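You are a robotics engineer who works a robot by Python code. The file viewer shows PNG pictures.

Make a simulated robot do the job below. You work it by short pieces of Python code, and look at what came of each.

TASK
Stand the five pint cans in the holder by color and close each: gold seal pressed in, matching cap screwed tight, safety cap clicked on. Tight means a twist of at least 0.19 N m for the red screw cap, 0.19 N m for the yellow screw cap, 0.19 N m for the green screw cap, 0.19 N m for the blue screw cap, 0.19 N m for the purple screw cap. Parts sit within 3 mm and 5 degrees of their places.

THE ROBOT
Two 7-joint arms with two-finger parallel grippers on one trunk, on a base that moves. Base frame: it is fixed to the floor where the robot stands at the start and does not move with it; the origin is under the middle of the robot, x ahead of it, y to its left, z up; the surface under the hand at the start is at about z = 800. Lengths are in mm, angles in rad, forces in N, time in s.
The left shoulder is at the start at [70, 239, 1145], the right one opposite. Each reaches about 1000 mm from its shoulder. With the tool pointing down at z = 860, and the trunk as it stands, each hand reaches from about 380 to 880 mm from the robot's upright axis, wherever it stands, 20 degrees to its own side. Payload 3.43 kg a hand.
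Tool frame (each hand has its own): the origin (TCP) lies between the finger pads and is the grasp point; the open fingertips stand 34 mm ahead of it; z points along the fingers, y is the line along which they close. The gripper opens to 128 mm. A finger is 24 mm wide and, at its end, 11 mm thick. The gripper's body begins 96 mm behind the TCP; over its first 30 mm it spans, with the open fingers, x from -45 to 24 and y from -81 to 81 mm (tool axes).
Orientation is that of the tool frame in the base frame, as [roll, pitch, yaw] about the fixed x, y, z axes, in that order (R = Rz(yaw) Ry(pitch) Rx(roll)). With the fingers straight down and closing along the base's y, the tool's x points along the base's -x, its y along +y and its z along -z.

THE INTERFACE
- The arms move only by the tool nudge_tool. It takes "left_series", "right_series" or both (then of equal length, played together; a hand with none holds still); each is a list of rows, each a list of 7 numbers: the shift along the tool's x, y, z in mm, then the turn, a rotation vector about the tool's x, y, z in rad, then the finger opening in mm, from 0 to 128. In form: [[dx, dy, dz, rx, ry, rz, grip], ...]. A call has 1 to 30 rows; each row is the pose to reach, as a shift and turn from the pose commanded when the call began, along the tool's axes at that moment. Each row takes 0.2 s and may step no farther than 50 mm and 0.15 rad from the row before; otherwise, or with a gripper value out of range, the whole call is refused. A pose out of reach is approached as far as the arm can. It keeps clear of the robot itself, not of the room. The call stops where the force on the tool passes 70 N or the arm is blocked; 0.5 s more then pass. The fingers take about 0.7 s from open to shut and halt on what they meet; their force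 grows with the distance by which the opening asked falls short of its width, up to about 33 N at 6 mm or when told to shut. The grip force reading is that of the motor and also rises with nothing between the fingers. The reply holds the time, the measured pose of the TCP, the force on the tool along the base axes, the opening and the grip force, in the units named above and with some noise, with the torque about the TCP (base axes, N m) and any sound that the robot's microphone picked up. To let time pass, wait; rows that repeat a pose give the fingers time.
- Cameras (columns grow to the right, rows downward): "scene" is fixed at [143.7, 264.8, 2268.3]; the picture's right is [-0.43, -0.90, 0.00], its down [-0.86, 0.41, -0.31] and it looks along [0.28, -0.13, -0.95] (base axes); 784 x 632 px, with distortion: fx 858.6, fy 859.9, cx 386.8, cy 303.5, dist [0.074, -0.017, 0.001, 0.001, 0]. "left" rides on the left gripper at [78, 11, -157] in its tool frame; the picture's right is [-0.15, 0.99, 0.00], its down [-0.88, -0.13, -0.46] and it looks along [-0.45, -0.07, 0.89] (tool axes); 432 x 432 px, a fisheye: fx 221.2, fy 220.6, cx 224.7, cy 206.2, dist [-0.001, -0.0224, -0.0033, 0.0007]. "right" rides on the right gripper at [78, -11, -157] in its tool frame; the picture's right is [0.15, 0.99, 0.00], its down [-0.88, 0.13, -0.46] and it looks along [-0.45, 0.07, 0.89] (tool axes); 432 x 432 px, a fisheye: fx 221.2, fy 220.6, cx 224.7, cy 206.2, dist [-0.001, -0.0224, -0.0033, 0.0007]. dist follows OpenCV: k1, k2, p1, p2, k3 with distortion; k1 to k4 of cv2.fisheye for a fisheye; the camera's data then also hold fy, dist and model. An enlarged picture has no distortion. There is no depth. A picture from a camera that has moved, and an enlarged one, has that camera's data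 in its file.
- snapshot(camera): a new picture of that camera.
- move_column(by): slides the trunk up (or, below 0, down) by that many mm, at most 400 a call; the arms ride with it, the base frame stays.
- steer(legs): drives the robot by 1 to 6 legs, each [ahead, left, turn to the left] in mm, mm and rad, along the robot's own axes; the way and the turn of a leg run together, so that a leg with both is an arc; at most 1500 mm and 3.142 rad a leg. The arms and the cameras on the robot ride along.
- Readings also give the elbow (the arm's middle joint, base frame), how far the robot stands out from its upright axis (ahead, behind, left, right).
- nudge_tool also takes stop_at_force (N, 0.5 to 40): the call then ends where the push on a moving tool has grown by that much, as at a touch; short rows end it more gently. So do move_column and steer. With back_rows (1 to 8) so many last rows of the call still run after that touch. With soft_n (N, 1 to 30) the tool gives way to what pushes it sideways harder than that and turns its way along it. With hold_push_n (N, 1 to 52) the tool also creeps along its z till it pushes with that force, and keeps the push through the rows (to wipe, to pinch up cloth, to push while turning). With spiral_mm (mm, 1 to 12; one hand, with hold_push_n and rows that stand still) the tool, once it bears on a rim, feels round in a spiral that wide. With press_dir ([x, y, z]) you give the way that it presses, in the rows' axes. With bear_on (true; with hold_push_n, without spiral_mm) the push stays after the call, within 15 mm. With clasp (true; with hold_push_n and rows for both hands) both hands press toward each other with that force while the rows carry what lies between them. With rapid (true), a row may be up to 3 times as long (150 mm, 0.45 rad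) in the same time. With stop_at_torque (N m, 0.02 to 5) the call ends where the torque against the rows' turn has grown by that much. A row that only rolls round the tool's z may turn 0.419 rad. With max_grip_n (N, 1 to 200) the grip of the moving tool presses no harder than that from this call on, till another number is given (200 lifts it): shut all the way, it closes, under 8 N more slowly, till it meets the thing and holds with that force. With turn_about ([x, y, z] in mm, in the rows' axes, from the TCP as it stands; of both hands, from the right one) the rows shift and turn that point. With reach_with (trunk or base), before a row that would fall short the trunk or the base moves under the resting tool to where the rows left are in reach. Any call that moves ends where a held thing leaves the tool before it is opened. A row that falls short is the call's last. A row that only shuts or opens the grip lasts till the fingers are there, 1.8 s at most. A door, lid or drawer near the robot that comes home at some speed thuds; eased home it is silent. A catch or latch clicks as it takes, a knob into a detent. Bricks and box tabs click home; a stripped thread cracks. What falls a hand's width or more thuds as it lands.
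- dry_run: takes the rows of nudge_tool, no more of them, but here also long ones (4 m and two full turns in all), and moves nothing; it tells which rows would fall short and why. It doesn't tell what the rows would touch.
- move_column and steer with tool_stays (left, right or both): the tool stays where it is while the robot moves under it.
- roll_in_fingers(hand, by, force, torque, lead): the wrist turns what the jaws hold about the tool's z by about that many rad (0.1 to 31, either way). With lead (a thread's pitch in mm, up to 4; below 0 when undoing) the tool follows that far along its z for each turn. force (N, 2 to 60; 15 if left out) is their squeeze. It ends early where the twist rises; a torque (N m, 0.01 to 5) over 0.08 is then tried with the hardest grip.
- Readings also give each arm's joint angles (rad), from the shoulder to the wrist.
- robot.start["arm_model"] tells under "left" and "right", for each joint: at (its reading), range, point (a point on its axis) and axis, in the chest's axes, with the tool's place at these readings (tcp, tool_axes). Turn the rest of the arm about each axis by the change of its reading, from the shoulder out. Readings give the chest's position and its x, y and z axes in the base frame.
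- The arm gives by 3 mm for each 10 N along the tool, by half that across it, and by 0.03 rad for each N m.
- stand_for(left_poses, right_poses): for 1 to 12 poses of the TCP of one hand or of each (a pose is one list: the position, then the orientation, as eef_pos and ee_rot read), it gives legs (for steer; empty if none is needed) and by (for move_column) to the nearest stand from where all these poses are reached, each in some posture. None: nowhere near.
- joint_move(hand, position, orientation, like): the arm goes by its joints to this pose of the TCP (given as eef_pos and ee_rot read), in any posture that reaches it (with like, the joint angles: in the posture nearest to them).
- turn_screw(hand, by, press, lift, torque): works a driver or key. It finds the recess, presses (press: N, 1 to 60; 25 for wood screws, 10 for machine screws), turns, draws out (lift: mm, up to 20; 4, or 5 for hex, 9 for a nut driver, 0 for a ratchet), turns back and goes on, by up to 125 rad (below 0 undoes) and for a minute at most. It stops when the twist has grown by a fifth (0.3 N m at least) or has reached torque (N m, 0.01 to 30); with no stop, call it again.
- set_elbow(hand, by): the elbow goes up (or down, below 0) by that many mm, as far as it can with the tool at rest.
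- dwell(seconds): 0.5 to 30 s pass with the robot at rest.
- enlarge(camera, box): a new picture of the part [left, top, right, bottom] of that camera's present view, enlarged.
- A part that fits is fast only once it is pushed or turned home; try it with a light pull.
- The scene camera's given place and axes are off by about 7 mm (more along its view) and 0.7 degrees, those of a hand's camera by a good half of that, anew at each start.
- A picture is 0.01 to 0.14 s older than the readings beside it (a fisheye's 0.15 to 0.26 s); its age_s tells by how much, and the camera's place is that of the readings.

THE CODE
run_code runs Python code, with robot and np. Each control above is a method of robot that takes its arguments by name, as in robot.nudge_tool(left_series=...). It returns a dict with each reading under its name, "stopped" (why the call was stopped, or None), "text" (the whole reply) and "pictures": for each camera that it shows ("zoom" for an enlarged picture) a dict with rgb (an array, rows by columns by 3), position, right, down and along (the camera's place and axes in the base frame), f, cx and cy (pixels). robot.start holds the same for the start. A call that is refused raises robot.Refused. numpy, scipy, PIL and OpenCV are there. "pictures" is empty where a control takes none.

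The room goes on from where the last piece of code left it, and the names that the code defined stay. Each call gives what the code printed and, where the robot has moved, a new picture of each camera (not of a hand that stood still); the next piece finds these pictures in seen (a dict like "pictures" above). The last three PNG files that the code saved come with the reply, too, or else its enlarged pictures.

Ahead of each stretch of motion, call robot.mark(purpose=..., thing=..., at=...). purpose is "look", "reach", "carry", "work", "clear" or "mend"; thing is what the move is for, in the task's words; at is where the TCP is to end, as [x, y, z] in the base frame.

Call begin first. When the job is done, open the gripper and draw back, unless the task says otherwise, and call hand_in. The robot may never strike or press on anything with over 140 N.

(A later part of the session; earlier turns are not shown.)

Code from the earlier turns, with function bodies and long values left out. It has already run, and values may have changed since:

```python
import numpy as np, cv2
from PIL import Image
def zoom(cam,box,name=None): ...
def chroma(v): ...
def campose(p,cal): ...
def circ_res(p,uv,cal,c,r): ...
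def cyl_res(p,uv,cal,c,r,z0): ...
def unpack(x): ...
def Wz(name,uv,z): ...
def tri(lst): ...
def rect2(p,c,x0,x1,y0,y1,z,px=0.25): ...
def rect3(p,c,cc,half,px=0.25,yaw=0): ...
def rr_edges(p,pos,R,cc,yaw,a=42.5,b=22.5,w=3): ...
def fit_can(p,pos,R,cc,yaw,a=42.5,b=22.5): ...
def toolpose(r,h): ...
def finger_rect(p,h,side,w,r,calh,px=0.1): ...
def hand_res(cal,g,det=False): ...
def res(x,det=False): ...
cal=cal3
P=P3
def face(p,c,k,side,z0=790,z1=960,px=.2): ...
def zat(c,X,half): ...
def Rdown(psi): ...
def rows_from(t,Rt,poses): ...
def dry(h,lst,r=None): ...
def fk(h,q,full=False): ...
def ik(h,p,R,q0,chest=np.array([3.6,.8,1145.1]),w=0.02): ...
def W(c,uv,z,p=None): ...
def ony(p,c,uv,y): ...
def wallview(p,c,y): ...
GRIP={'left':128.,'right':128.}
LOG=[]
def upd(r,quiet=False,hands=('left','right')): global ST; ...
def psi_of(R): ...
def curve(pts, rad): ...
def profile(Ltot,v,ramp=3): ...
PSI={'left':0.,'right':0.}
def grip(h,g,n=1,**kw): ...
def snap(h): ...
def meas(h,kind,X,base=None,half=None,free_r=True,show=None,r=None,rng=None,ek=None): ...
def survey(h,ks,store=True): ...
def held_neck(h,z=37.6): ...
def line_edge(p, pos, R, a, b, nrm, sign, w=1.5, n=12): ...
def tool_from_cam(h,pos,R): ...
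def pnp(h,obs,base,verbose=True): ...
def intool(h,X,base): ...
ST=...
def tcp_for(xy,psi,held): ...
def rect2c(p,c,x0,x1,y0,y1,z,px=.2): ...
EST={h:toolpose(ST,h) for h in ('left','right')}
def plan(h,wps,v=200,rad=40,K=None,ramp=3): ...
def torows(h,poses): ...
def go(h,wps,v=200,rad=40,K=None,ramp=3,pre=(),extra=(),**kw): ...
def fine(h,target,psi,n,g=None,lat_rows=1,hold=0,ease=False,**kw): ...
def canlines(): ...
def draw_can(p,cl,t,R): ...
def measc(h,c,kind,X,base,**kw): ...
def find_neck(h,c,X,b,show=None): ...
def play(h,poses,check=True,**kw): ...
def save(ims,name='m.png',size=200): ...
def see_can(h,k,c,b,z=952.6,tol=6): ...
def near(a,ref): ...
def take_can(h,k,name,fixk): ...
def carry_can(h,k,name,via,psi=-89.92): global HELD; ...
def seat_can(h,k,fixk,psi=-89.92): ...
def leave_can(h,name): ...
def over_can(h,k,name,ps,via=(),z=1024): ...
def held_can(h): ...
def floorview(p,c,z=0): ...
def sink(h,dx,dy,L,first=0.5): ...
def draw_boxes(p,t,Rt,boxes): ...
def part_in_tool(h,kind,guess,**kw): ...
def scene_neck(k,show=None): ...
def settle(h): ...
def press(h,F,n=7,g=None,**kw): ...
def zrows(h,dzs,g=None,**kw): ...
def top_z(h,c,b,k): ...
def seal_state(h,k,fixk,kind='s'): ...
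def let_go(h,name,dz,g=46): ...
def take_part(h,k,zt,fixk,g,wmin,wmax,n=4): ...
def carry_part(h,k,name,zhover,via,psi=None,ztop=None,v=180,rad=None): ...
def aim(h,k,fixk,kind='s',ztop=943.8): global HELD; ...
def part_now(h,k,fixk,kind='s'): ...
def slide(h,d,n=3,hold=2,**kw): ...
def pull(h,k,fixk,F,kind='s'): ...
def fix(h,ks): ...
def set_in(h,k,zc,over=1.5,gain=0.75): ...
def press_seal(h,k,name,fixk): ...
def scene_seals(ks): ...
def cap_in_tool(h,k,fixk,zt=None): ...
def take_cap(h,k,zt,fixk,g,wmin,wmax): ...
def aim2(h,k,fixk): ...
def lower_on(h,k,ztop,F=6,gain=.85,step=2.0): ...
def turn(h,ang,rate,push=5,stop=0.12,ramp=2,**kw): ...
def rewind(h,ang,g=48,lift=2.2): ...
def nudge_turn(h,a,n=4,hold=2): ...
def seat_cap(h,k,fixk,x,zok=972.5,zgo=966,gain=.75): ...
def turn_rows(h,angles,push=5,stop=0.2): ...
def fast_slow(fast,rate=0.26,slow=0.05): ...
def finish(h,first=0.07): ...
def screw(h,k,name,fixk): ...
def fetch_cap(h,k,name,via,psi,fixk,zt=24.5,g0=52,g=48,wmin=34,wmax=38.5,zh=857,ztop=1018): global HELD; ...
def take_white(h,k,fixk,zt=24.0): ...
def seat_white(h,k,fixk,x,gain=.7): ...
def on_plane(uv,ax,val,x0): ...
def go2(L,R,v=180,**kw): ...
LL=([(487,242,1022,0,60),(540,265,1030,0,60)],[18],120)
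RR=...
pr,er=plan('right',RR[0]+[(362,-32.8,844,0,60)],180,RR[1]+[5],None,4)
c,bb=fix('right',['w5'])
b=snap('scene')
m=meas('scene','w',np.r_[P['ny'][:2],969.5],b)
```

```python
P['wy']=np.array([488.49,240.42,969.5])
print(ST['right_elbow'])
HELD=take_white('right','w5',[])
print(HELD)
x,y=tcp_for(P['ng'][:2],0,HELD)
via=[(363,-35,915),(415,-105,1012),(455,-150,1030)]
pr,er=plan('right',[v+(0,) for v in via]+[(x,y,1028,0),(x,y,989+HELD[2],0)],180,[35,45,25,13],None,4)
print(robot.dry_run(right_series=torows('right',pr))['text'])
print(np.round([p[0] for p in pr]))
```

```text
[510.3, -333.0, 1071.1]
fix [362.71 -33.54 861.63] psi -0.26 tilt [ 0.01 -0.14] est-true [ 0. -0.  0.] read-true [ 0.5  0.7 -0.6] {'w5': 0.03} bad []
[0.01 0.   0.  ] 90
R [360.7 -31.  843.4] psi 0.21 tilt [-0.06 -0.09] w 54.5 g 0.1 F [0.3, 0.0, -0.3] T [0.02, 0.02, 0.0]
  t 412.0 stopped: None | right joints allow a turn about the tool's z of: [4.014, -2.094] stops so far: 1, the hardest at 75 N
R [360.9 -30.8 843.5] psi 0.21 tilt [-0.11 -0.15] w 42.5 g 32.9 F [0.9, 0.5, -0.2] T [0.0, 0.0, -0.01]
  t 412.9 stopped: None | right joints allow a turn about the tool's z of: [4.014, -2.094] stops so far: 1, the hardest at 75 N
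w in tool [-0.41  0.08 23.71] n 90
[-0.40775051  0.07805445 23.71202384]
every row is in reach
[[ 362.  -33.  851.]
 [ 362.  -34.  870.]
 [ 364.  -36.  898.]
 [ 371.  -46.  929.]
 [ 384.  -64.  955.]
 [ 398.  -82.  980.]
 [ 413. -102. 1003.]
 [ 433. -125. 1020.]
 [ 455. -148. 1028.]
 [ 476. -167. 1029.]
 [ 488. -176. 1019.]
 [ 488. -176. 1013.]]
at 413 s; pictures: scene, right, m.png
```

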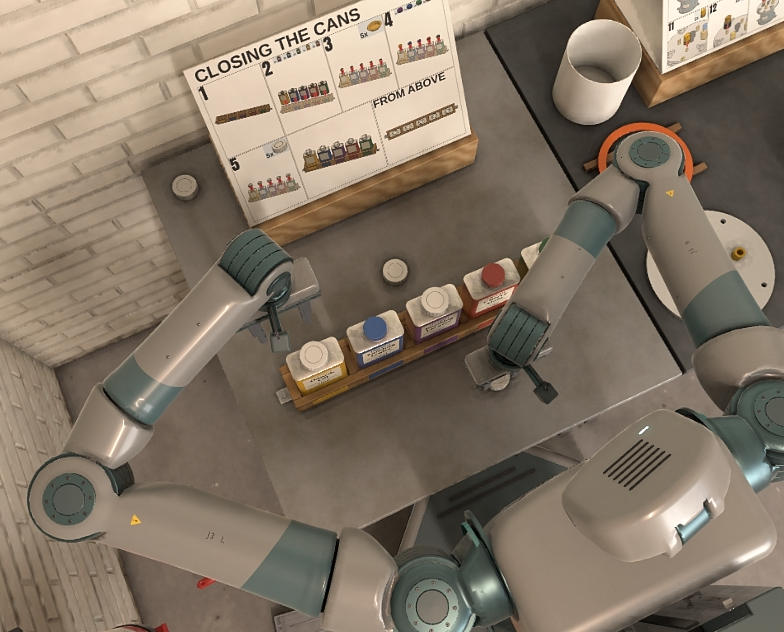

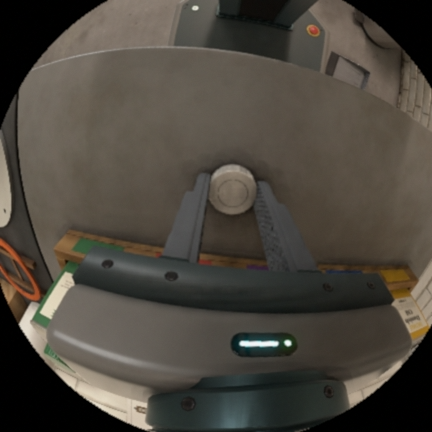

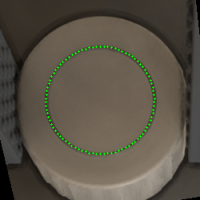

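```python
t,Rt=toolpose(ST,'right');EST['right']=(t-[0.3,0.5,0],Rt)
carry_part('right','ng','safety cap for the green can',989.5+HELD[2],via,psi=0,rad=[35,45,25],ztop=1028)
FK=['cr','wp','cb','w4','wy']
x=aim('right','ng',FK,'w')
```

```text
R [ 486.7 -177.1 1014.2] psi 0.21 tilt [-0.06 -0.09] w 42.5 g 32.6 F [-0.4, 0.8, -0.1] T [0.02, 0.01, -0.01]
  t 416.1 stopped: None | right joints allow a turn about the tool's z of: [4.712, -1.396] stops so far: 1, the hardest at 75 N
R [ 486.6 -176.9 1014.2] psi 0.21 tilt [-0.06 -0.09] w 42.5 g 33.2 F [-0.2, 0.5, -0.7] T [0.0, 0.0, 0.04]
  t 416.6 stopped: None | stops so far: 1, the hardest at 75 N
fix [ 487.57 -177.12 1013.4 ] psi 0.22 tilt [ 0.08 -0.02] est-true [ 0.7  1.1 -0.2] read-true [-1.   0.2  0.8] {'cr': 0.13, 'wp': 0.03, 'w4': 0.03} bad []
w in tool [-3.900e-01 -1.000e-02  2.378e+01] n 90
part [ 487.99 -177.14  989.62] neck [ 488.63 -175.96  961.6 ] can top [ 488.3  -175.9     1.55   42.96   22.88]
at 417 s; pictures: scene, right, m.png
```

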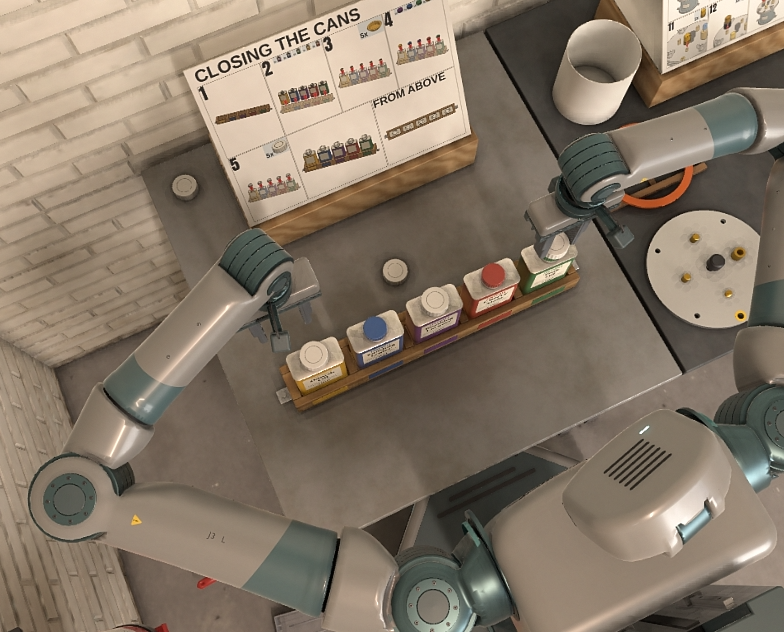

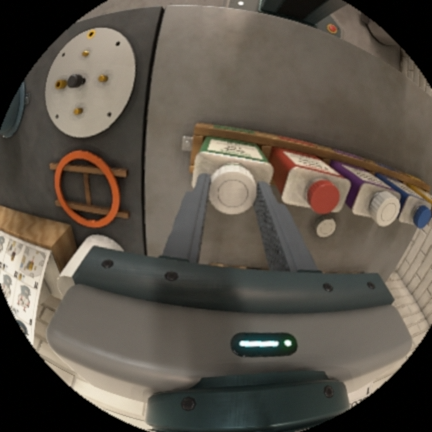

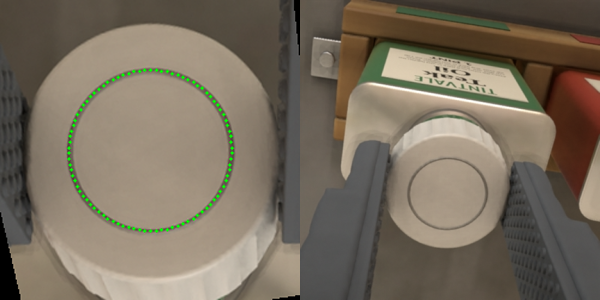

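```python
P['ng'][:2]=[488.45,-175.93]
def slip_on(h,k,gain=.75):
    t,Rt=EST[h];tx=tcp_for(P[k][:2],np.degrees(PSI[h]),HELD);tx=t[:2]+gain*(tx-t[:2])
    gap=max(t[2]-HELD[2]-985.6,1.0)
    zs=[t[2]-.35*gap,t[2]-.8*gap]+list(np.linspace(t[2]-gap-1.4,965+HELD[2],9))
    r=play(h,[(np.r_[tx,z],Rdown(PSI[h]),0.) for z in zs+[zs[-1]]],check=False,stop_at_force=6)
    if not r['stopped']: settle(h)
    return r
FK=['cr','wp','w4']
r=slip_on('right','ng')
x=aim('right','ng',FK,'w')
```

```text
R [ 489.1 -176.5  993.9] psi -0.32 tilt [0.12 0.38] w 42.5 g 32.9 F [-0.6, 1.1, 0.5] T [0.05, 0.05, -0.01]
  t 419.5 stopped: stopped in row 12 (right hand): the force on the tool changed by as much as was asked; the commanded pose now lies on the row's line, as far along as the tool got | right joints allow a turn about the tool's z of: [4.712, -1.396] stops so far: 1, the hardest at 75 N stopped in row 12 (right hand): the force on the tool changed by as much as was asked; the commanded pose now lies on the row's line, as far along as the tool got
fix [ 489.07 -176.98  994.94] psi -0.22 tilt [0.16 0.5 ] est-true [ 0.   0.5 -1. ] read-true [ 0.   0.5 -1. ] {'wp': 0.06, 'w4': 0.05, 'cr': 0.17} bad []
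w in tool [-3.700e-01  1.000e-02  2.367e+01] n 90
part [ 489.51 -176.76  971.27] neck [ 488.45 -175.93  961.6 ] can top [ 489.6  -176.57    1.55   42.99   23.8 ]
at 419 s; pictures: scene, right, m.png
```

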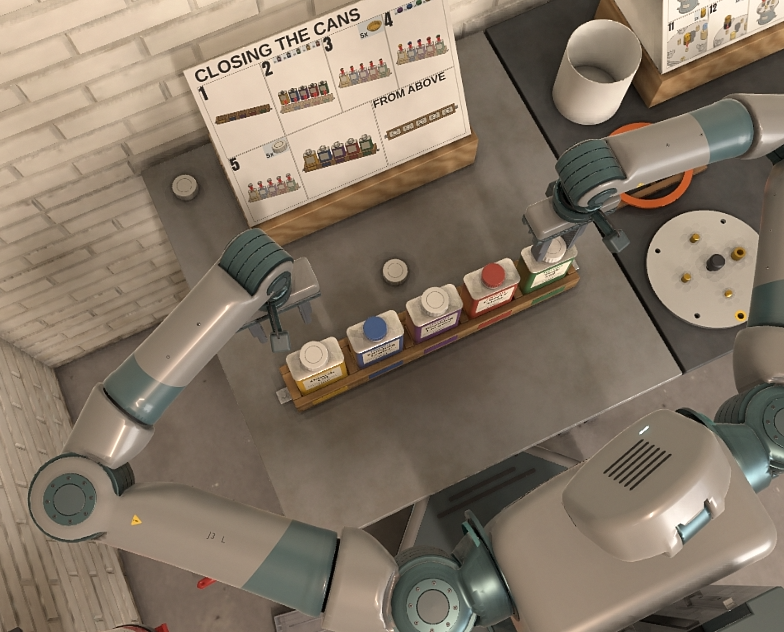

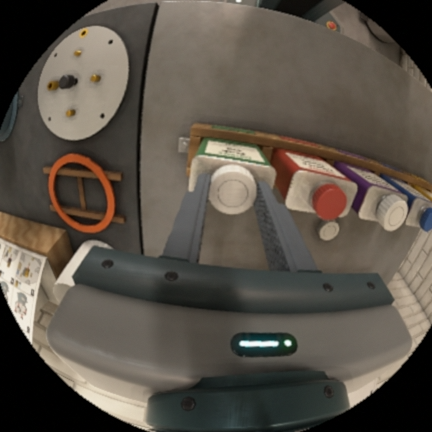

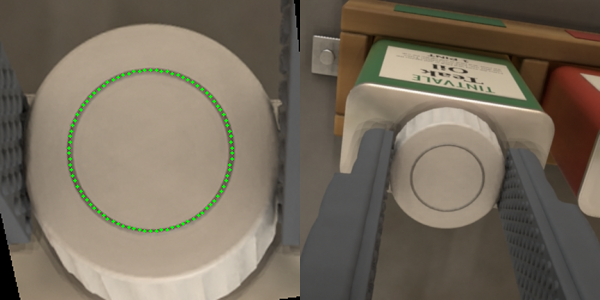

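```python
t=EST['right'][0]
robot.mark(purpose='work',thing='safety cap on the green can',at=[t[0],t[1],t[2]-3])
r=press('right',36,n=8)
X=part_now('right','ng',FK,'w');Fz=r['right_contact_force'][2]
```

```text
R [ 488.2 -175.3  990.1] psi -0.49 tilt [0.4  0.32] w 42.7 g 32.7 F [-3.5, -2.0, 33.1] T [-0.11, 0.08, -0.07]
  t 421.2 stopped: None | right joints allow a turn about the tool's z of: [4.538, -1.396] heard: snap stops so far: 1, the hardest at 75 N
fix [ 488.36 -176.18  990.73] psi -0.48 tilt [0.55 0.46] est-true [-0.2  0.9 -0.6] read-true [-0.2  0.9 -0.6] {'cr': 0.08, 'wp': 0.04, 'w4': 0.04} bad []
w in tool [-0.26  0.04 21.24] n 90
centre [ 488.82 -175.96  969.5 ] neck [ 488.45 -175.93  961.6 ]
at 421 s; pictures: scene, right, m.png
```

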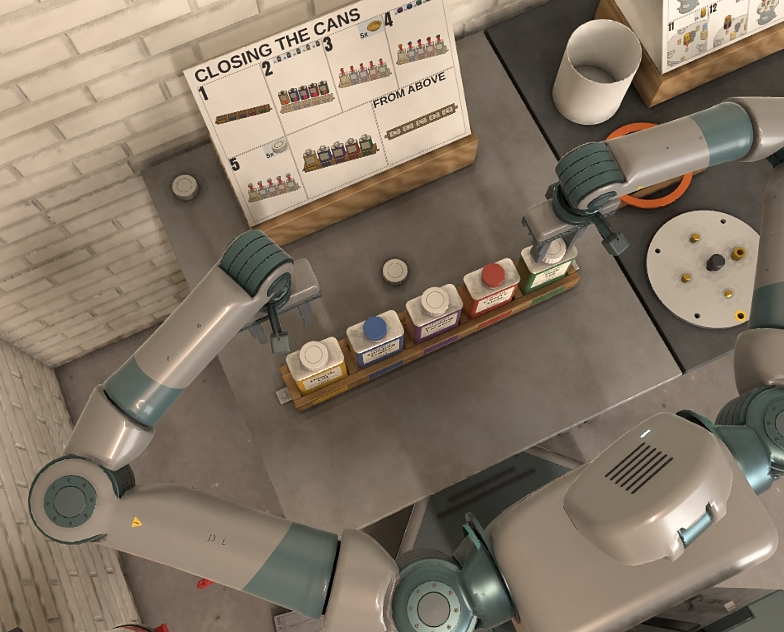

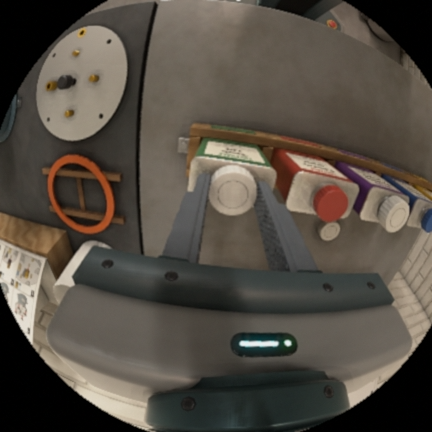

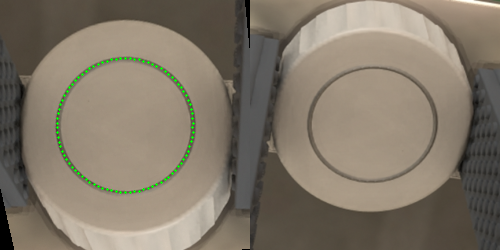

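```python
HELD=np.array([-.26,0.04,21.2])
f,X=pull('right','ng',FK,28.3,'w');print(f,X)
```

```text
R [ 488.1 -176.3  990.9] psi -0.32 tilt [0.23 0.43] w 42.5 g 32.9 F [-0.1, -0.3, -4.3] T [-0.01, -0.01, 0.02]
  t 422.9 stopped: None | right joints allow a turn about the tool's z of: [4.712, -1.396] stops so far: 1, the hardest at 75 N
  mean force [0.38, 0.1, -3.79]
fix [ 489.28 -175.99  991.71] psi -0.26 tilt [0.21 0.43] est-true [-1.2 -0.3 -0.8] read-true [-1.2 -0.3 -0.8] {'cr': 0.06, 'wp': 0.03, 'w4': 0.04} bad []
w in tool [-0.3   0.09 20.75] n 90
centre [ 489.66 -175.74  970.96] neck [ 488.45 -175.93  961.6 ]
-3.79 [ 489.65553026 -175.74194007  970.95606043]
at 423 s; pictures: scene, m.png
```

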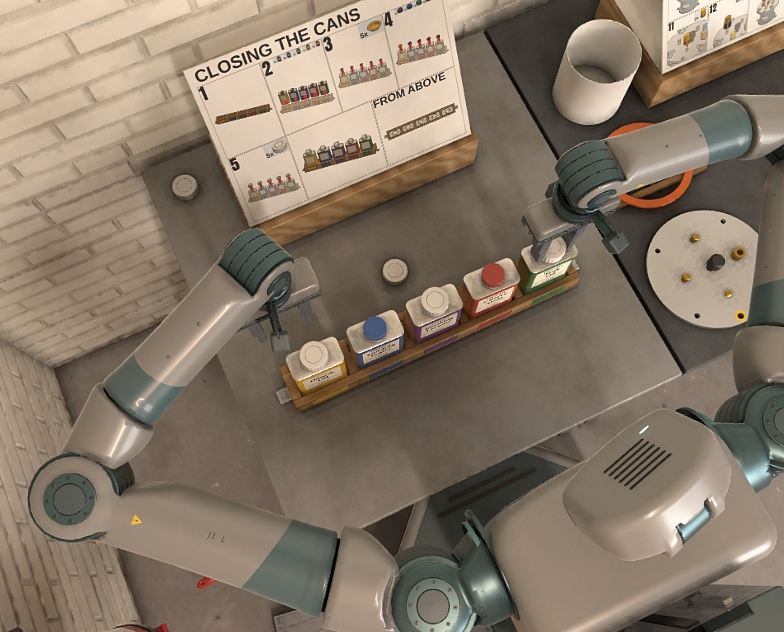

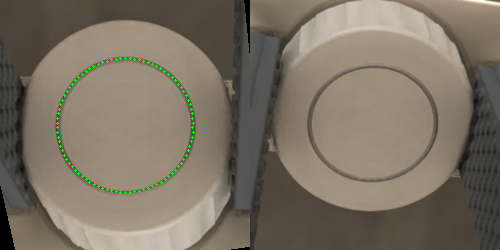

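```python
r=let_go('right','safety cap on the green can',3.3,60)
assert r['right_width']>57
t=EST['right'][0]
robot.mark(purpose='reach',thing='safety cap for the red can',at=[607.85,44.6,844])
go('right',[(t[0],t[1],1024,0,60),(570,-75,1022,22,60),(608,44.6,950,45,60),(608,44.6,863,45,60)],v=180,rad=[18,60,45],ramp=4);settle('right')
c,bb=fix('right',['w4'])
m=measc('right',c,'w',P['w4'],bb);print(m['c'],m['c3'],m['n'])
b=snap('scene')
for k in ['cb','cr','wp','wy']:
    m=meas('scene',k[0],P[k],b);print(k,m['c'].round(2),P[k].round(2),m['n'])
m=meas('scene','w',np.r_[P['ng'][:2],969.5],b);print('wg',m['c'].round(2),m['n'])
save([m['p']['rgb']],size=300)
```

```text
R [ 488.2 -176.3  988.9] psi -0.32 tilt [0.12 0.43] w 60.5 g 0.0 F [0.6, 0.5, 0.3] T [0.01, 0.0, 0.02]
  t 424.0 stopped: None | right joints allow a turn about the tool's z of: [4.712, -1.396] stops so far: 1, the hardest at 75 N
R [606.4  42.8 865. ] psi 44.84 tilt [-0.15  0.06] w 60.5 g 0.0 F [0.1, 0.8, -0.4] T [-0.02, -0.03, 0.01]
  t 427.7 stopped: None | right joints allow a turn about the tool's z of: [5.585, -0.524] stops so far: 1, the hardest at 75 N
R [606.5  42.7 864.9] psi 44.84 tilt [-0.06  0.15] w 60.5 g 0.0 F [0.1, -0.2, -0.5] T [0.01, 0.03, 0.02]
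  t 428.2 stopped: None | stops so far: 1, the hardest at 75 N
fix [607.04  42.13 865.67] psi 44.84 tilt [-0.14  0.2 ] est-true [ 1.   2.5 -2.7] read-true [-0.5  0.6 -0.8] {'w4': 0.06} bad []
[607.87602313  44.59274818 820.        ] [607.68171482  44.26478726 820.9221718 ] 90
cb [488.29 136.15 965.3 ] [488.29 136.16 965.3 ] 76
cr [488.52 -71.45 965.3 ] [488.54 -71.47 965.3 ] 73
wp [488.47  31.9  969.5 ] [488.3  31.9 969.5] 90
wy [488.5 240.4 969.5] [488.49 240.42 969.5 ] 90
wg [ 488.64 -176.03  969.5 ] 90
at 428 s; pictures: scene, right, m.png
```

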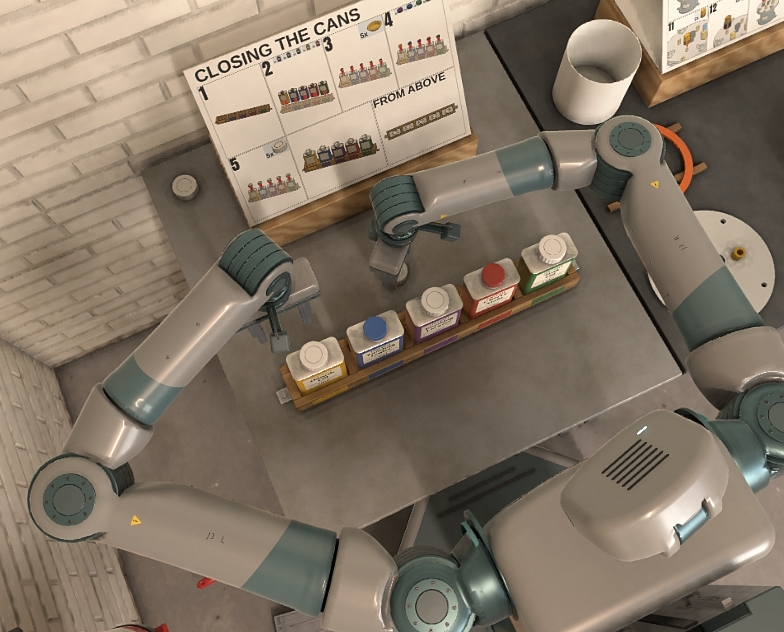

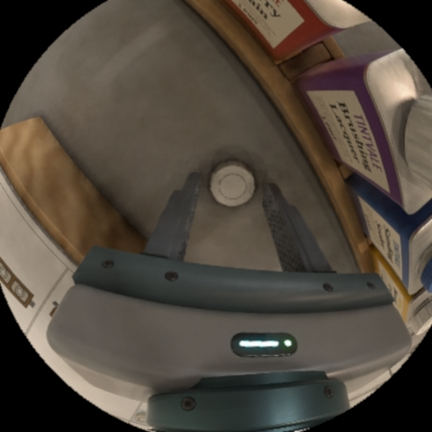

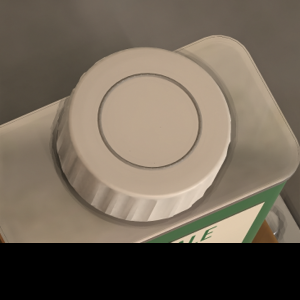

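```python
P['wg']=np.array([488.64,-176.03,969.5]);P['wp']=np.array([488.4,31.9,969.5])
print(ST['right_elbow']);assert ST['right_elbow'][2]>1050
HELD=take_white('right','w4',[])
print(HELD)
x,y=tcp_for(P['nr'][:2],0,HELD)
via=[(608,44,960,45),(555,-15,1030,20)]
pr,er=plan('right',via+[(x,y,1028,0),(x,y,989+HELD[2],0)],180,[45,35,13],None,4)
print(robot.dry_run(right_series=torows('right',pr))['text'])
print(np.round([np.r_[p[0],np.degrees(psi_of(p[1]))] for p in pr]))
```

```text
[527.6, -288.4, 1107.2]
fix [607.04  42.13 865.67] psi 44.84 tilt [-0.14  0.2 ] est-true [-0. -0. -0.] read-true [-0.5  0.6 -0.8] {'w4': 0.06} bad []
[ 0.03 -0.01  0.  ] 90
R [609.7  47.2 841.8] psi 45.13 tilt [ 0.11 -0.27] w 55.1 g 0.0 F [-0.6, 0.4, -0.2] T [-0.03, 0.01, 0.0]
  t 429.9 stopped: None | right joints allow a turn about the tool's z of: [5.585, -0.349] stops so far: 1, the hardest at 75 N
R [608.5  48.1 843.8] psi 45.18 tilt [-0.1  -0.39] w 42.5 g 32.9 F [-0.1, 0.3, 0.2] T [0.01, -0.01, -0.01]
  t 430.8 stopped: None | right joints allow a turn about the tool's z of: [5.585, -0.349] stops so far: 1, the hardest at 75 N
w in tool [ 1.72 -0.14 22.64] n 90
[ 1.71992521 -0.14282578 22.6389997 ]
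every row is in reach
[[ 608.   45.  850.   45.]
 [ 608.   44.  869.   45.]
 [ 608.   44.  896.   45.]
 [ 608.   44.  929.   45.]
 [ 603.   38.  959.   43.]
 [ 593.   28.  979.   38.]
 [ 582.   15.  994.   33.]
 [ 571.    3. 1009.   28.]
 [ 559.  -10. 1022.   22.]
 [ 544.  -24. 1029.   17.]
 [ 528.  -39. 1029.   12.]
 [ 511.  -53. 1029.    6.]
 [ 497.  -65. 1028.    2.]
 [ 490.  -71. 1018.    0.]
 [ 490.  -71. 1012.   -0.]]
at 431 s; pictures: scene, right, m.png
```

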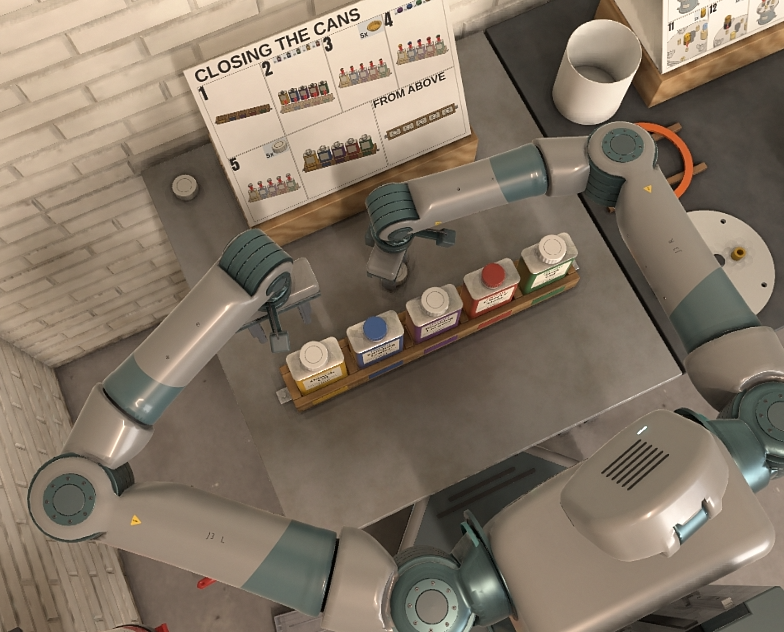

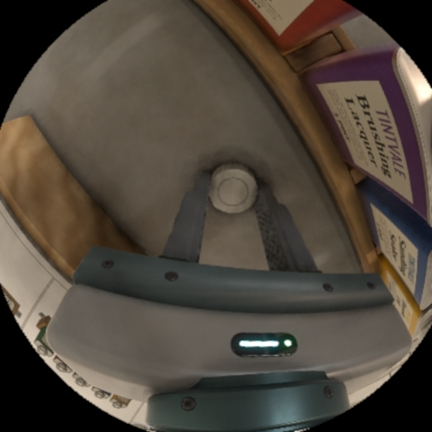

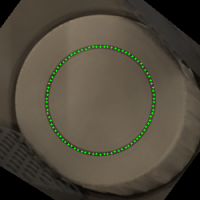

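```python
t,Rt=toolpose(ST,'right');EST['right']=(t-[0,0.6,0],Rt)
carry_part('right','nr','safety cap for the red can',989.5+HELD[2],via,psi=0,rad=[45,35],ztop=1028)
FK=['wg','wp','cb','wy']
x=aim('right','nr',FK,'w')
```

```text
R [ 490.6  -70.4 1010.4] psi -0.15 tilt [ 0.29 -0.03] w 42.5 g 33.3 F [0.3, 0.3, -0.3] T [-0.03, -0.03, -0.01]
  t 434.3 stopped: None | right joints allow a turn about the tool's z of: [4.538, -1.571] stops so far: 1, the hardest at 75 N
R [ 490.5  -70.5 1010.2] psi -0.15 tilt [ 0.29 -0.03] w 42.5 g 33.2 F [0.4, 0.1, -0.5] T [-0.01, 0.01, 0.0]
  t 434.8 stopped: None | stops so far: 1, the hardest at 75 N
fix [ 490.08  -71.68 1011.22] psi -0.04 tilt [0.13 0.08] est-true [0.2 0.4 0.9] read-true [ 0.4  1.2 -1. ] {'wg': 0.03, 'wp': 0.03, 'cb': 0.21} bad []
w in tool [ 1.4  -0.06 22.83] n 90
part [488.73 -71.71 988.39] neck [488.54 -71.47 961.6 ] can top [488.32 -71.61   1.54  42.93  22.9 ]
at 435 s; pictures: scene, right, m.png
```

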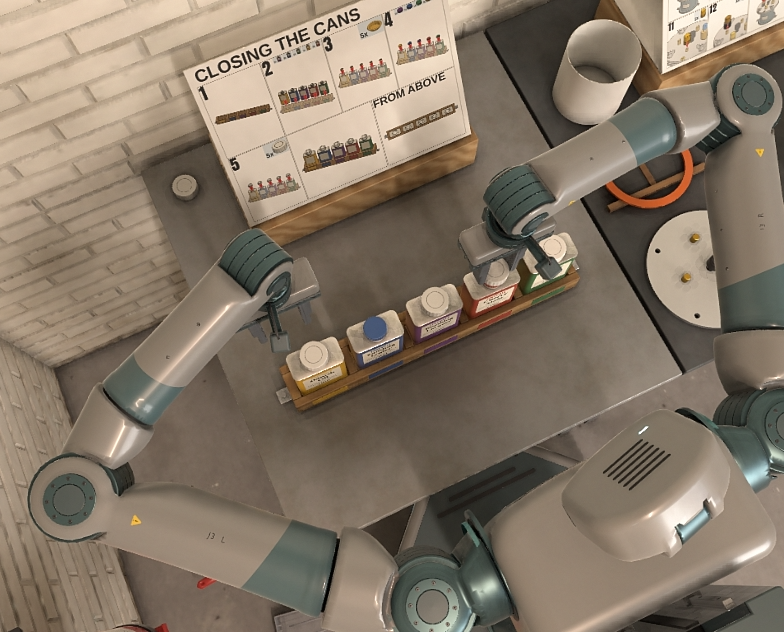

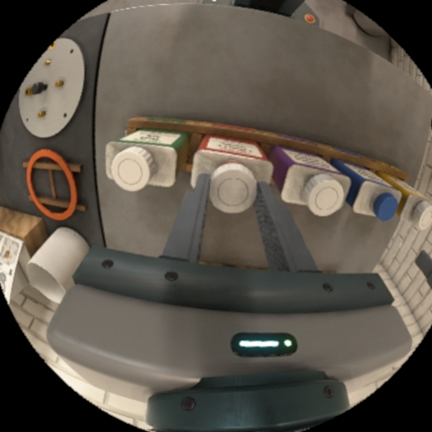

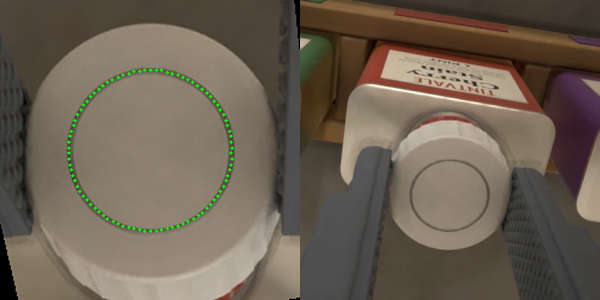

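```python
P['nr'][:2]=[488.43,-71.53];FK=['wg','wp','cb']
r=slip_on('right','nr')
x=aim('right','nr',FK,'w')
```

```text
R [489.9 -72.2 993.2] psi -0.15 tilt [ 0.17 -0.03] w 42.5 g 33.1 F [-0.1, 0.0, 1.2] T [-0.02, -0.01, -0.02]
  t 437.4 stopped: stopped in row 11 (right hand): the force on the tool changed by as much as was asked; the commanded pose now lies on the row's line, as far along as the tool got | right joints allow a turn about the tool's z of: [4.538, -1.571] stops so far: 1, the hardest at 75 N stopped in row 11 (right hand): the force on the tool changed by as much as was asked; the commanded pose now lies on the row's line, as far along as the tool got
fix [489.62 -71.51 993.89] psi -0.07 tilt [ 0.1  -0.02] est-true [ 0.3 -0.7 -0.7] read-true [ 0.3 -0.7 -0.7] {'wg': 0.05, 'wp': 0.03, 'cb': 0.2} bad []
w in tool [ 1.43 -0.03 22.82] n 90
part [488.24 -71.55 971.07] neck [488.43 -71.53 961.6 ] can top [488.42 -71.53   1.54  42.94  23.04]
at 437 s; pictures: scene, right, m.png
```

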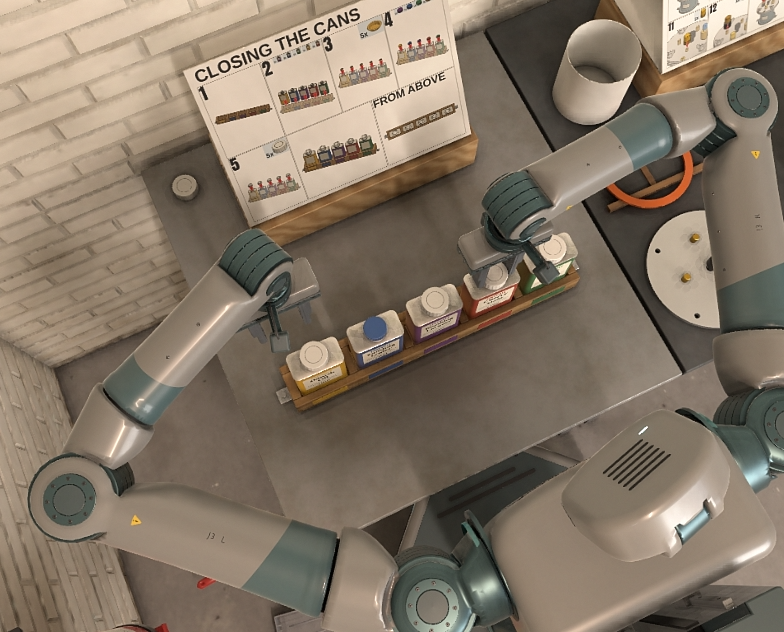

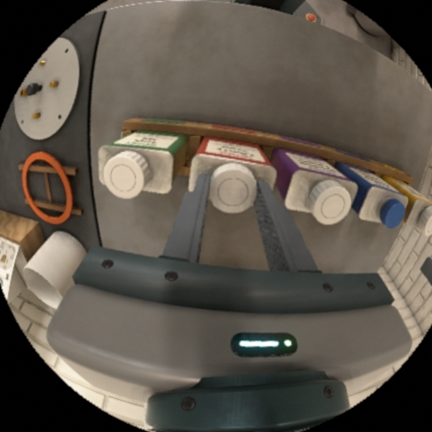

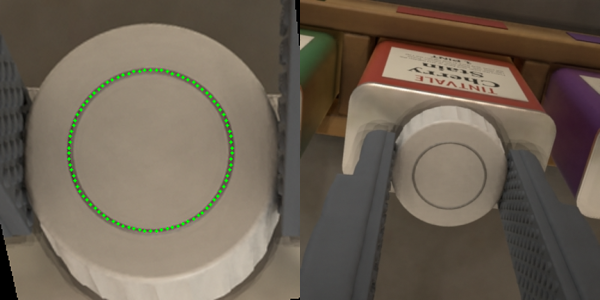

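```python
t=EST['right'][0]
robot.mark(purpose='work',thing='safety cap on the red can',at=[t[0],t[1],t[2]-3])
r=press('right',36,n=8)
X=part_now('right','nr',FK,'w');Fz=r['right_contact_force'][2]
if 'snap' in r['text'] and X[2]<970.2:
    HELD=np.array([HELD[0],HELD[1],EST['right'][0][2]-X[2]])
    f,X=pull('right','nr',FK,Fz-4.8,'w');print(f,X)
```

```text
R [488.8 -71.3 987.9] psi -0.15 tilt [0.69 0.15] w 42.7 g 32.5 F [-0.8, -1.3, 34.0] T [-0.08, 0.04, -0.03]
  t 439.5 stopped: None | right joints allow a turn about the tool's z of: [4.538, -1.571] heard: snap stops so far: 1, the hardest at 75 N
fix [489.74 -71.37 990.18] psi -0.09 tilt [0.69 0.15] est-true [-0.9  0.1 -2.3] read-true [-0.9  0.1 -2.3] {'wg': 0.03, 'wp': 0.03, 'cb': 0.17} bad []
w in tool [ 1.21  0.   20.67] n 90
centre [488.78 -71.31 969.5 ] neck [488.43 -71.53 961.6 ]
R [489.7 -71.7 992.6] psi -0.09 tilt [0.34 0.03] w 42.4 g 32.9 F [0.8, 0.0, -3.4] T [0.0, -0.1, 0.04]
  t 441.1 stopped: None | right joints allow a turn about the tool's z of: [4.538, -1.571] stops so far: 1, the hardest at 75 N
  mean force [0.57, -0.14, -3.58]
fix [489.91 -71.67 993.2 ] psi 0.01 tilt [0.32 0.02] est-true [-0.2 -0.  -0.6] read-true [-0.2 -0.  -0.6] {'wg': 0.04, 'wp': 0.03, 'cb': 0.18} bad []
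w in tool [ 1.03  0.04 20.43] n 90
centre [489.   -71.62 972.77] neck [488.43 -71.53 961.6 ]
-3.58 [488.99717607 -71.62213075 972.76937502]
at 441 s; pictures: scene, m.png
```

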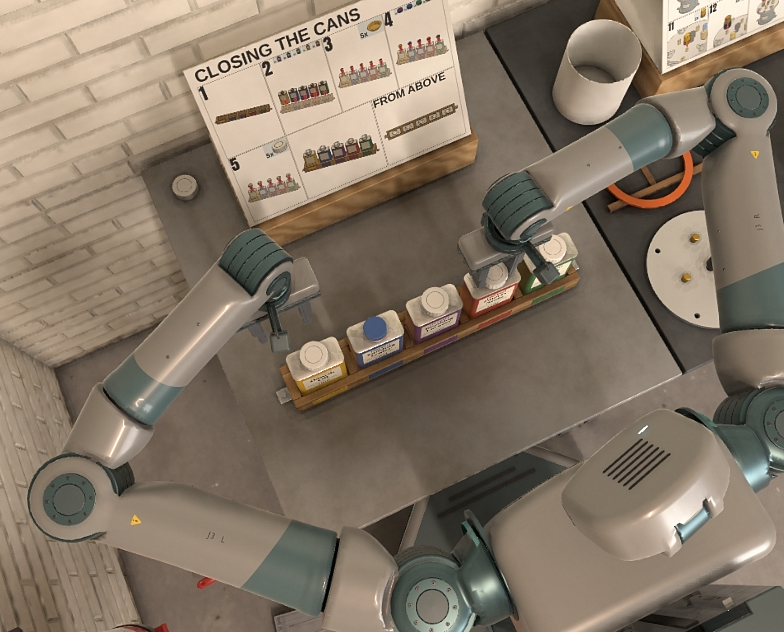

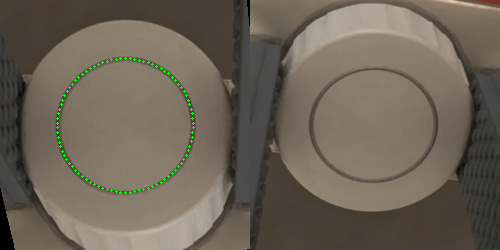

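```python
r=let_go('right','safety cap on the red can',5.1,60)
assert r['right_width']>57
t=EST['right'][0]
robot.mark(purpose='clear',thing='safety cap on the red can',at=[445,-290,1045])
r=go('right',[(t[0],t[1],1040,0,60),(445,-290,1050,0,60)],v=180,rad=[25],ramp=4)
print([l for l in r['text'].split('\n') if l.startswith(('trunk travel','robot x','stands out','chest'))], r['right_elbow'], r['left_elbow'])
b=snap('scene');pos,R=campose(b,cal['scene'])
for uv in [(410,497),(680,374),(335,527)]: print(on_plane(uv,2,801,[250,0,801]))
print(robot.stand_for(left_poses=[[920.4,323.5,844,np.pi,0,np.pi],[920.4,323.5,890,np.pi,0,np.pi],[488,136,990,np.pi,0,np.pi],[488,136,1030,np.pi,0,np.pi]])['text'])
m=meas('scene','w',np.r_[P['nr'][:2],969.5],b);print('wr',m['c'].round(2),m['n'])
zoom('scene',[300,360,700,632],'z1.png')
```

```text
R [490.3 -70.7 989. ] psi -0.09 tilt [0.34 0.03] w 60.3 g 0.1 F [-0.8, -0.3, -0.2] T [0.01, 0.0, 0.01]
  t 442.2 stopped: None | right joints allow a turn about the tool's z of: [4.538, -1.571] stops so far: 1, the hardest at 75 N
R [ 447.1 -291.7 1049. ] psi -0.03 tilt [-0.17  0.03] w 60.3 g 0.1 F [-0.2, 0.3, 0.0] T [-0.02, 0.02, 0.01]
  t 445.6 stopped: None | right joints allow a turn about the tool's z of: [4.887, -1.222] stops so far: 1, the hardest at 75 N
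['trunk travel left (down, up): [-635.0, 305.0]', 'robot x, y, heading: [29.0, 2.6, 0.0]', 'stands out: [561.0, 299.0, 631.0, 672.0]', 'chest position: [35.5, -0.2, 1150.3]', 'chest axes: [[1.0, -0.0005, -0.0035], [0.0005, 1.0, 0.0001], [0.0035, -0.0001, 1.0]]'] [334.9, -595.6, 1195.0] [384.9, 557.1, 1207.9]
[244. 188. 801.]
[ 236. -319.  801.]
[253. 320. 801.]
legs: [[75.0, 0.0, 0.0], [0.0, 0.0, -0.262]]
by: -100.0
wr [488.69 -71.98 969.5 ] 90
at 446 s; pictures: scene, right, z1.png
```

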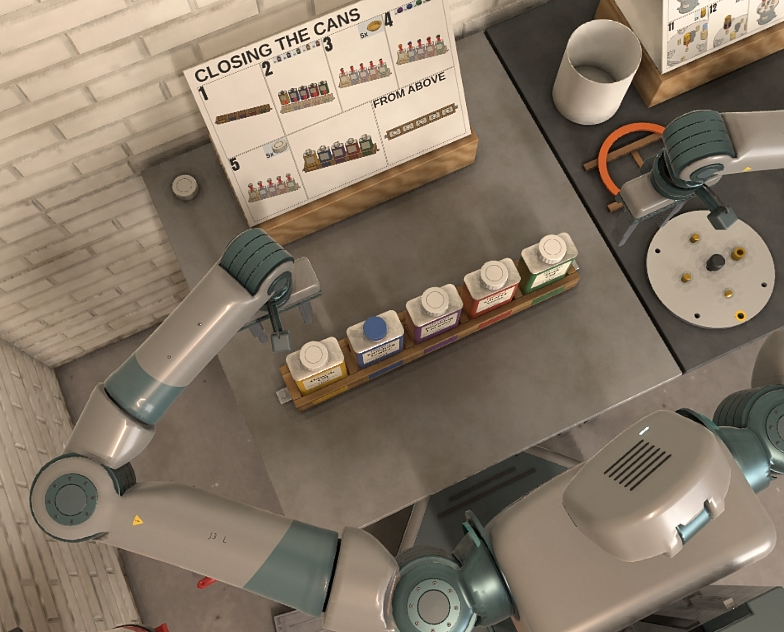

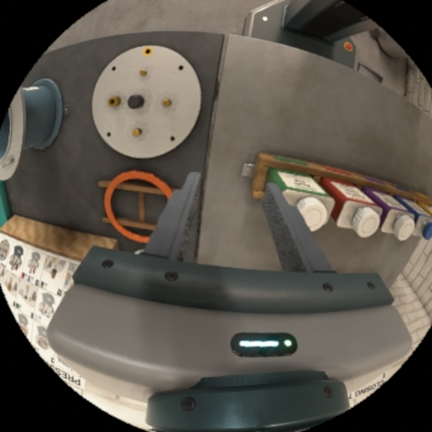

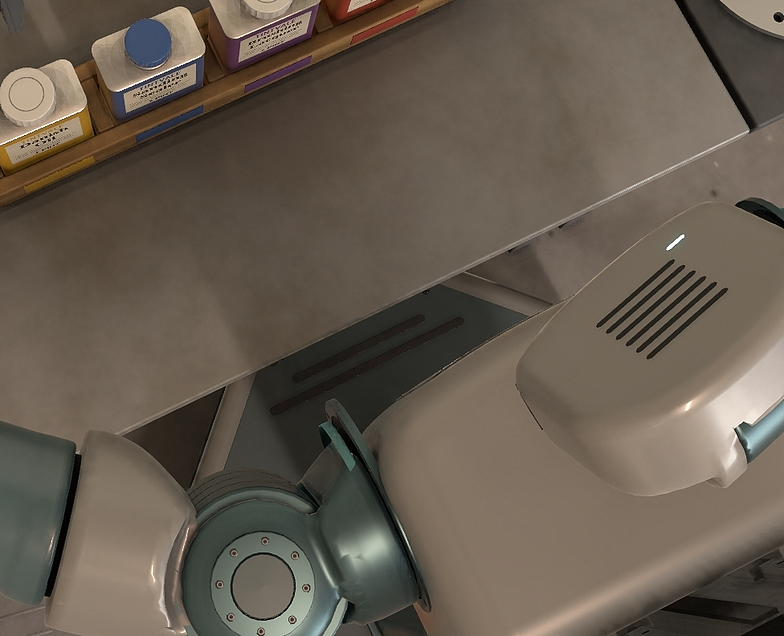

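```python
P['wr']=np.array([488.69,-71.98,969.5])
def rowsfor(h,pts):
    return torows(h,[(np.array(p[:3],float),Rdown(np.radians(p[3])),60.) for p in pts])
for d,e in [(60,0),(70,0),(76,0),(82,0),(90,0),(76,25),(85,25),(85,40)]:
    o=np.array([d,e,0,0.])
    A=[(720,335,1000,0),(850,333,920,0),(920.4,326,890,0),(920.4,323.5,844,0)]
    B=[(920.4,326,890,0),(720,335,1000,0),(600,200,1028,0),(530,150,1028,0),(487,136,1028,0),(487,136,1012,0),(487,136,988,0)]
    pts=[np.array(p)-o for p in A+B]
    # densify
    Q=[];prev=np.r_[EST['left'][0],0]
    for p in pts:
        n=max(1,int(np.ceil(np.linalg.norm(p-prev)/75)));Q+= [prev+(p-prev)*(i+1)/n for i in range(n)];prev=p
    print(d,e,len(Q),robot.dry_run(left_series=rowsfor('left',Q))['text'][:260])
k=400/784
for nm,uv in dict(l0=(195,480),l1=(245,380),r1=(445,283),r0=(555,305)).items():
    print(nm,on_plane([300+uv[0]*k,360+uv[1]*k-(316*k-136)],2,200,[250,0,200]))
p=zoom('scene',[320,440,480,570]);p2=zoom('right',[225,0,400,130]);p3=zoom('left',[60,0,330,200])
save([p['rgb'],p2['rgb'],p3['rgb']],size=420)
```

```text
60 0 21 every row is in reach
70 0 21 every row is in reach
76 0 21 every row is in reach
82 0 21 every row is in reach
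90 0 21 every row is in reach
76 25 21 every row is in reach
85 25 21 every row is in reach
85 40 21 every row is in reach
l0 [133. 255. 200.]
l1 [208. 155. 200.]
r1 [ 207. -111.  200.]
r0 [ 131. -217.  200.]
at 446 s; pictures: scene, m.png
```

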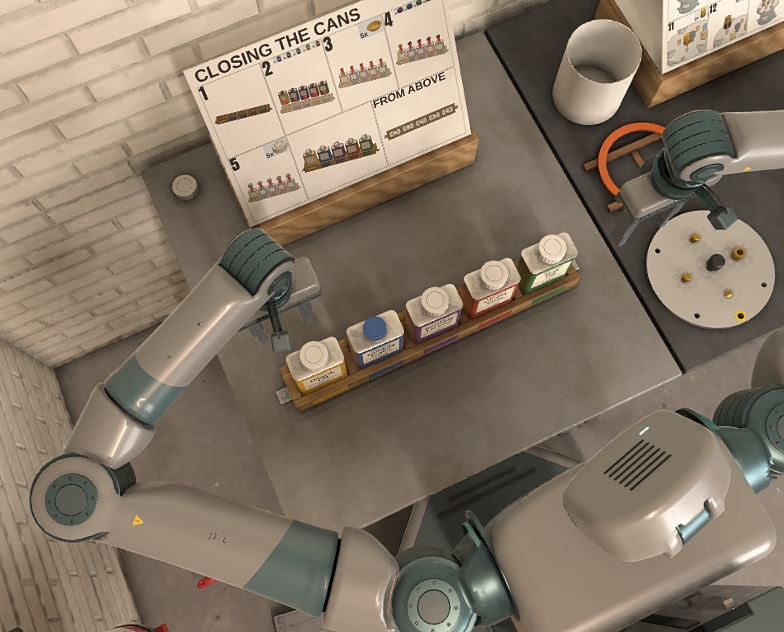

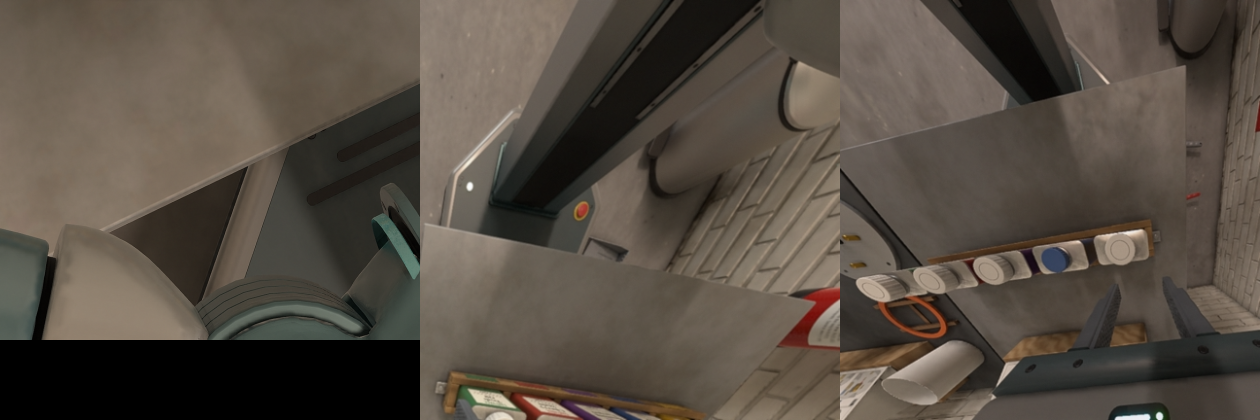

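```python
xs=[]
for l in LOG:
    v=l.get('robot x, y, heading')
    if v is not None and (not xs or np.abs(np.array(v)-np.array(xs[-1][1])).max()>4): xs.append((l.get('time_s'),v))
print(xs)
for d,e in [(0,0),(20,0),(35,0),(45,0),(52,0)]:
    o=np.array([d,e,0,0.])
    pts=[np.array(p)-o for p in A]
    Q=[];prev=np.r_[EST['left'][0],0]
    for p in pts:
        n=max(1,int(np.ceil(np.linalg.norm(p-prev)/75)));Q+= [prev+(p-prev)*(i+1)/n for i in range(n)];prev=p
    print(d,e,len(Q),robot.dry_run(left_series=rowsfor('left',Q))['text'][:300])
```

```text
[(3.6, [0.1, 5.1, 0.001]), (56.5, [-113.2, -0.8, 0.001]), (179.8, [29.0, 2.6, 0.0])]
0 0 9 left hand would fall short: row 7, 8, 9 (row 7: the arm is stretched; short by 24.0 mm and 0.0 rad; no clear posture reaches the last pose from here; it does with the base 200.0 mm ahead and 0.0 to the left; it does with the tool turned by [0.0, -0.524, 0.0] rad about the base axes; with reach_with 
20 0 9 left hand would fall short: row 8, 9 (row 8: the arm is stretched; short by 38.0 mm and 0.0 rad; no clear posture reaches the last pose from here; it does with the base 100.0 mm ahead and 0.0 to the left; it does with the tool turned by [0.0, -0.524, 0.0] rad about the base axes; with reach_with the
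35 0 9 left hand would fall short: row 8, 9 (row 8: the arm is stretched; short by 22.0 mm and 0.0 rad; no clear posture reaches the last pose from here; it does with the base 100.0 mm ahead and 0.0 to the left; it does with the tool turned by [0.367, -0.367, 0.0] rad about the base axes; with reach_with t
45 0 9 left hand would fall short: row 8, 9 (row 8: the arm is stretched; short by 11.0 mm and 0.0 rad; no clear posture reaches the last pose from here; it does with the base 100.0 mm ahead and 0.0 to the left; it does with the tool turned by [0.367, -0.367, 0.0] rad about the base axes; with reach_with t
52 0 8 left hand would fall short: row 7, 8 (row 7: the arm is stretched; short by 5.0 mm and 0.0 rad; no clear posture reaches the last pose from here; it does with the base 100.0 mm ahead and 0.0 to the left; it does with the tool turned by [0.367, -0.367, 0.0] rad about the base axes; with reach_with th
at 446 s; pictures: scene
```

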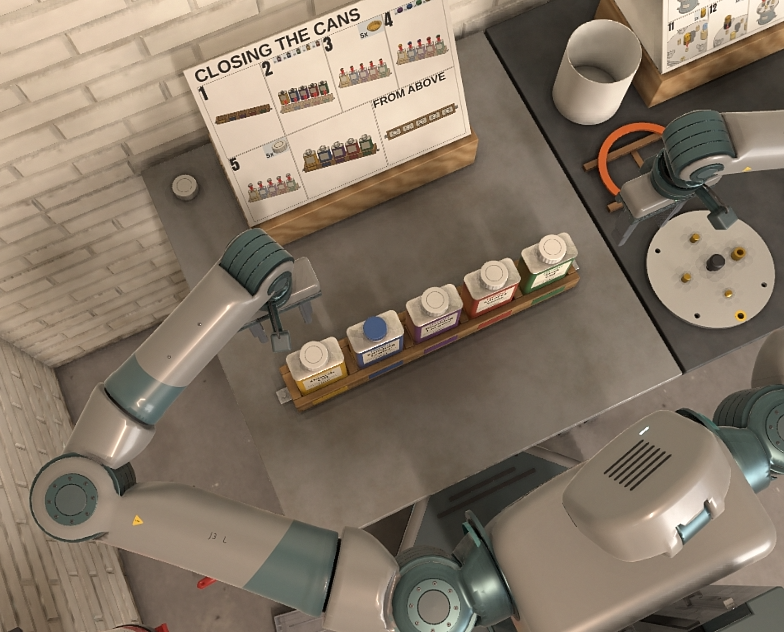

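```python
p=zoom('scene',[520,385,640,480]);im=np.clip(p['rgb'].astype(float)*1.6,0,255).astype(np.uint8);Image.fromarray(im).save('z1.png')
p=zoom('scene',[400,430,560,560]);im=np.clip(p['rgb'].astype(float)*2.2,0,255).astype(np.uint8);Image.fromarray(im).save('z2.png')
print(on_plane([572,432],2,0,[280,-200,0]),on_plane([583,426],2,0,[280,-200,0]))
```

```text
[ 271. -311.    0.] [ 273. -344.    0.]
at 446 s; pictures: z1.png, z2.png
```

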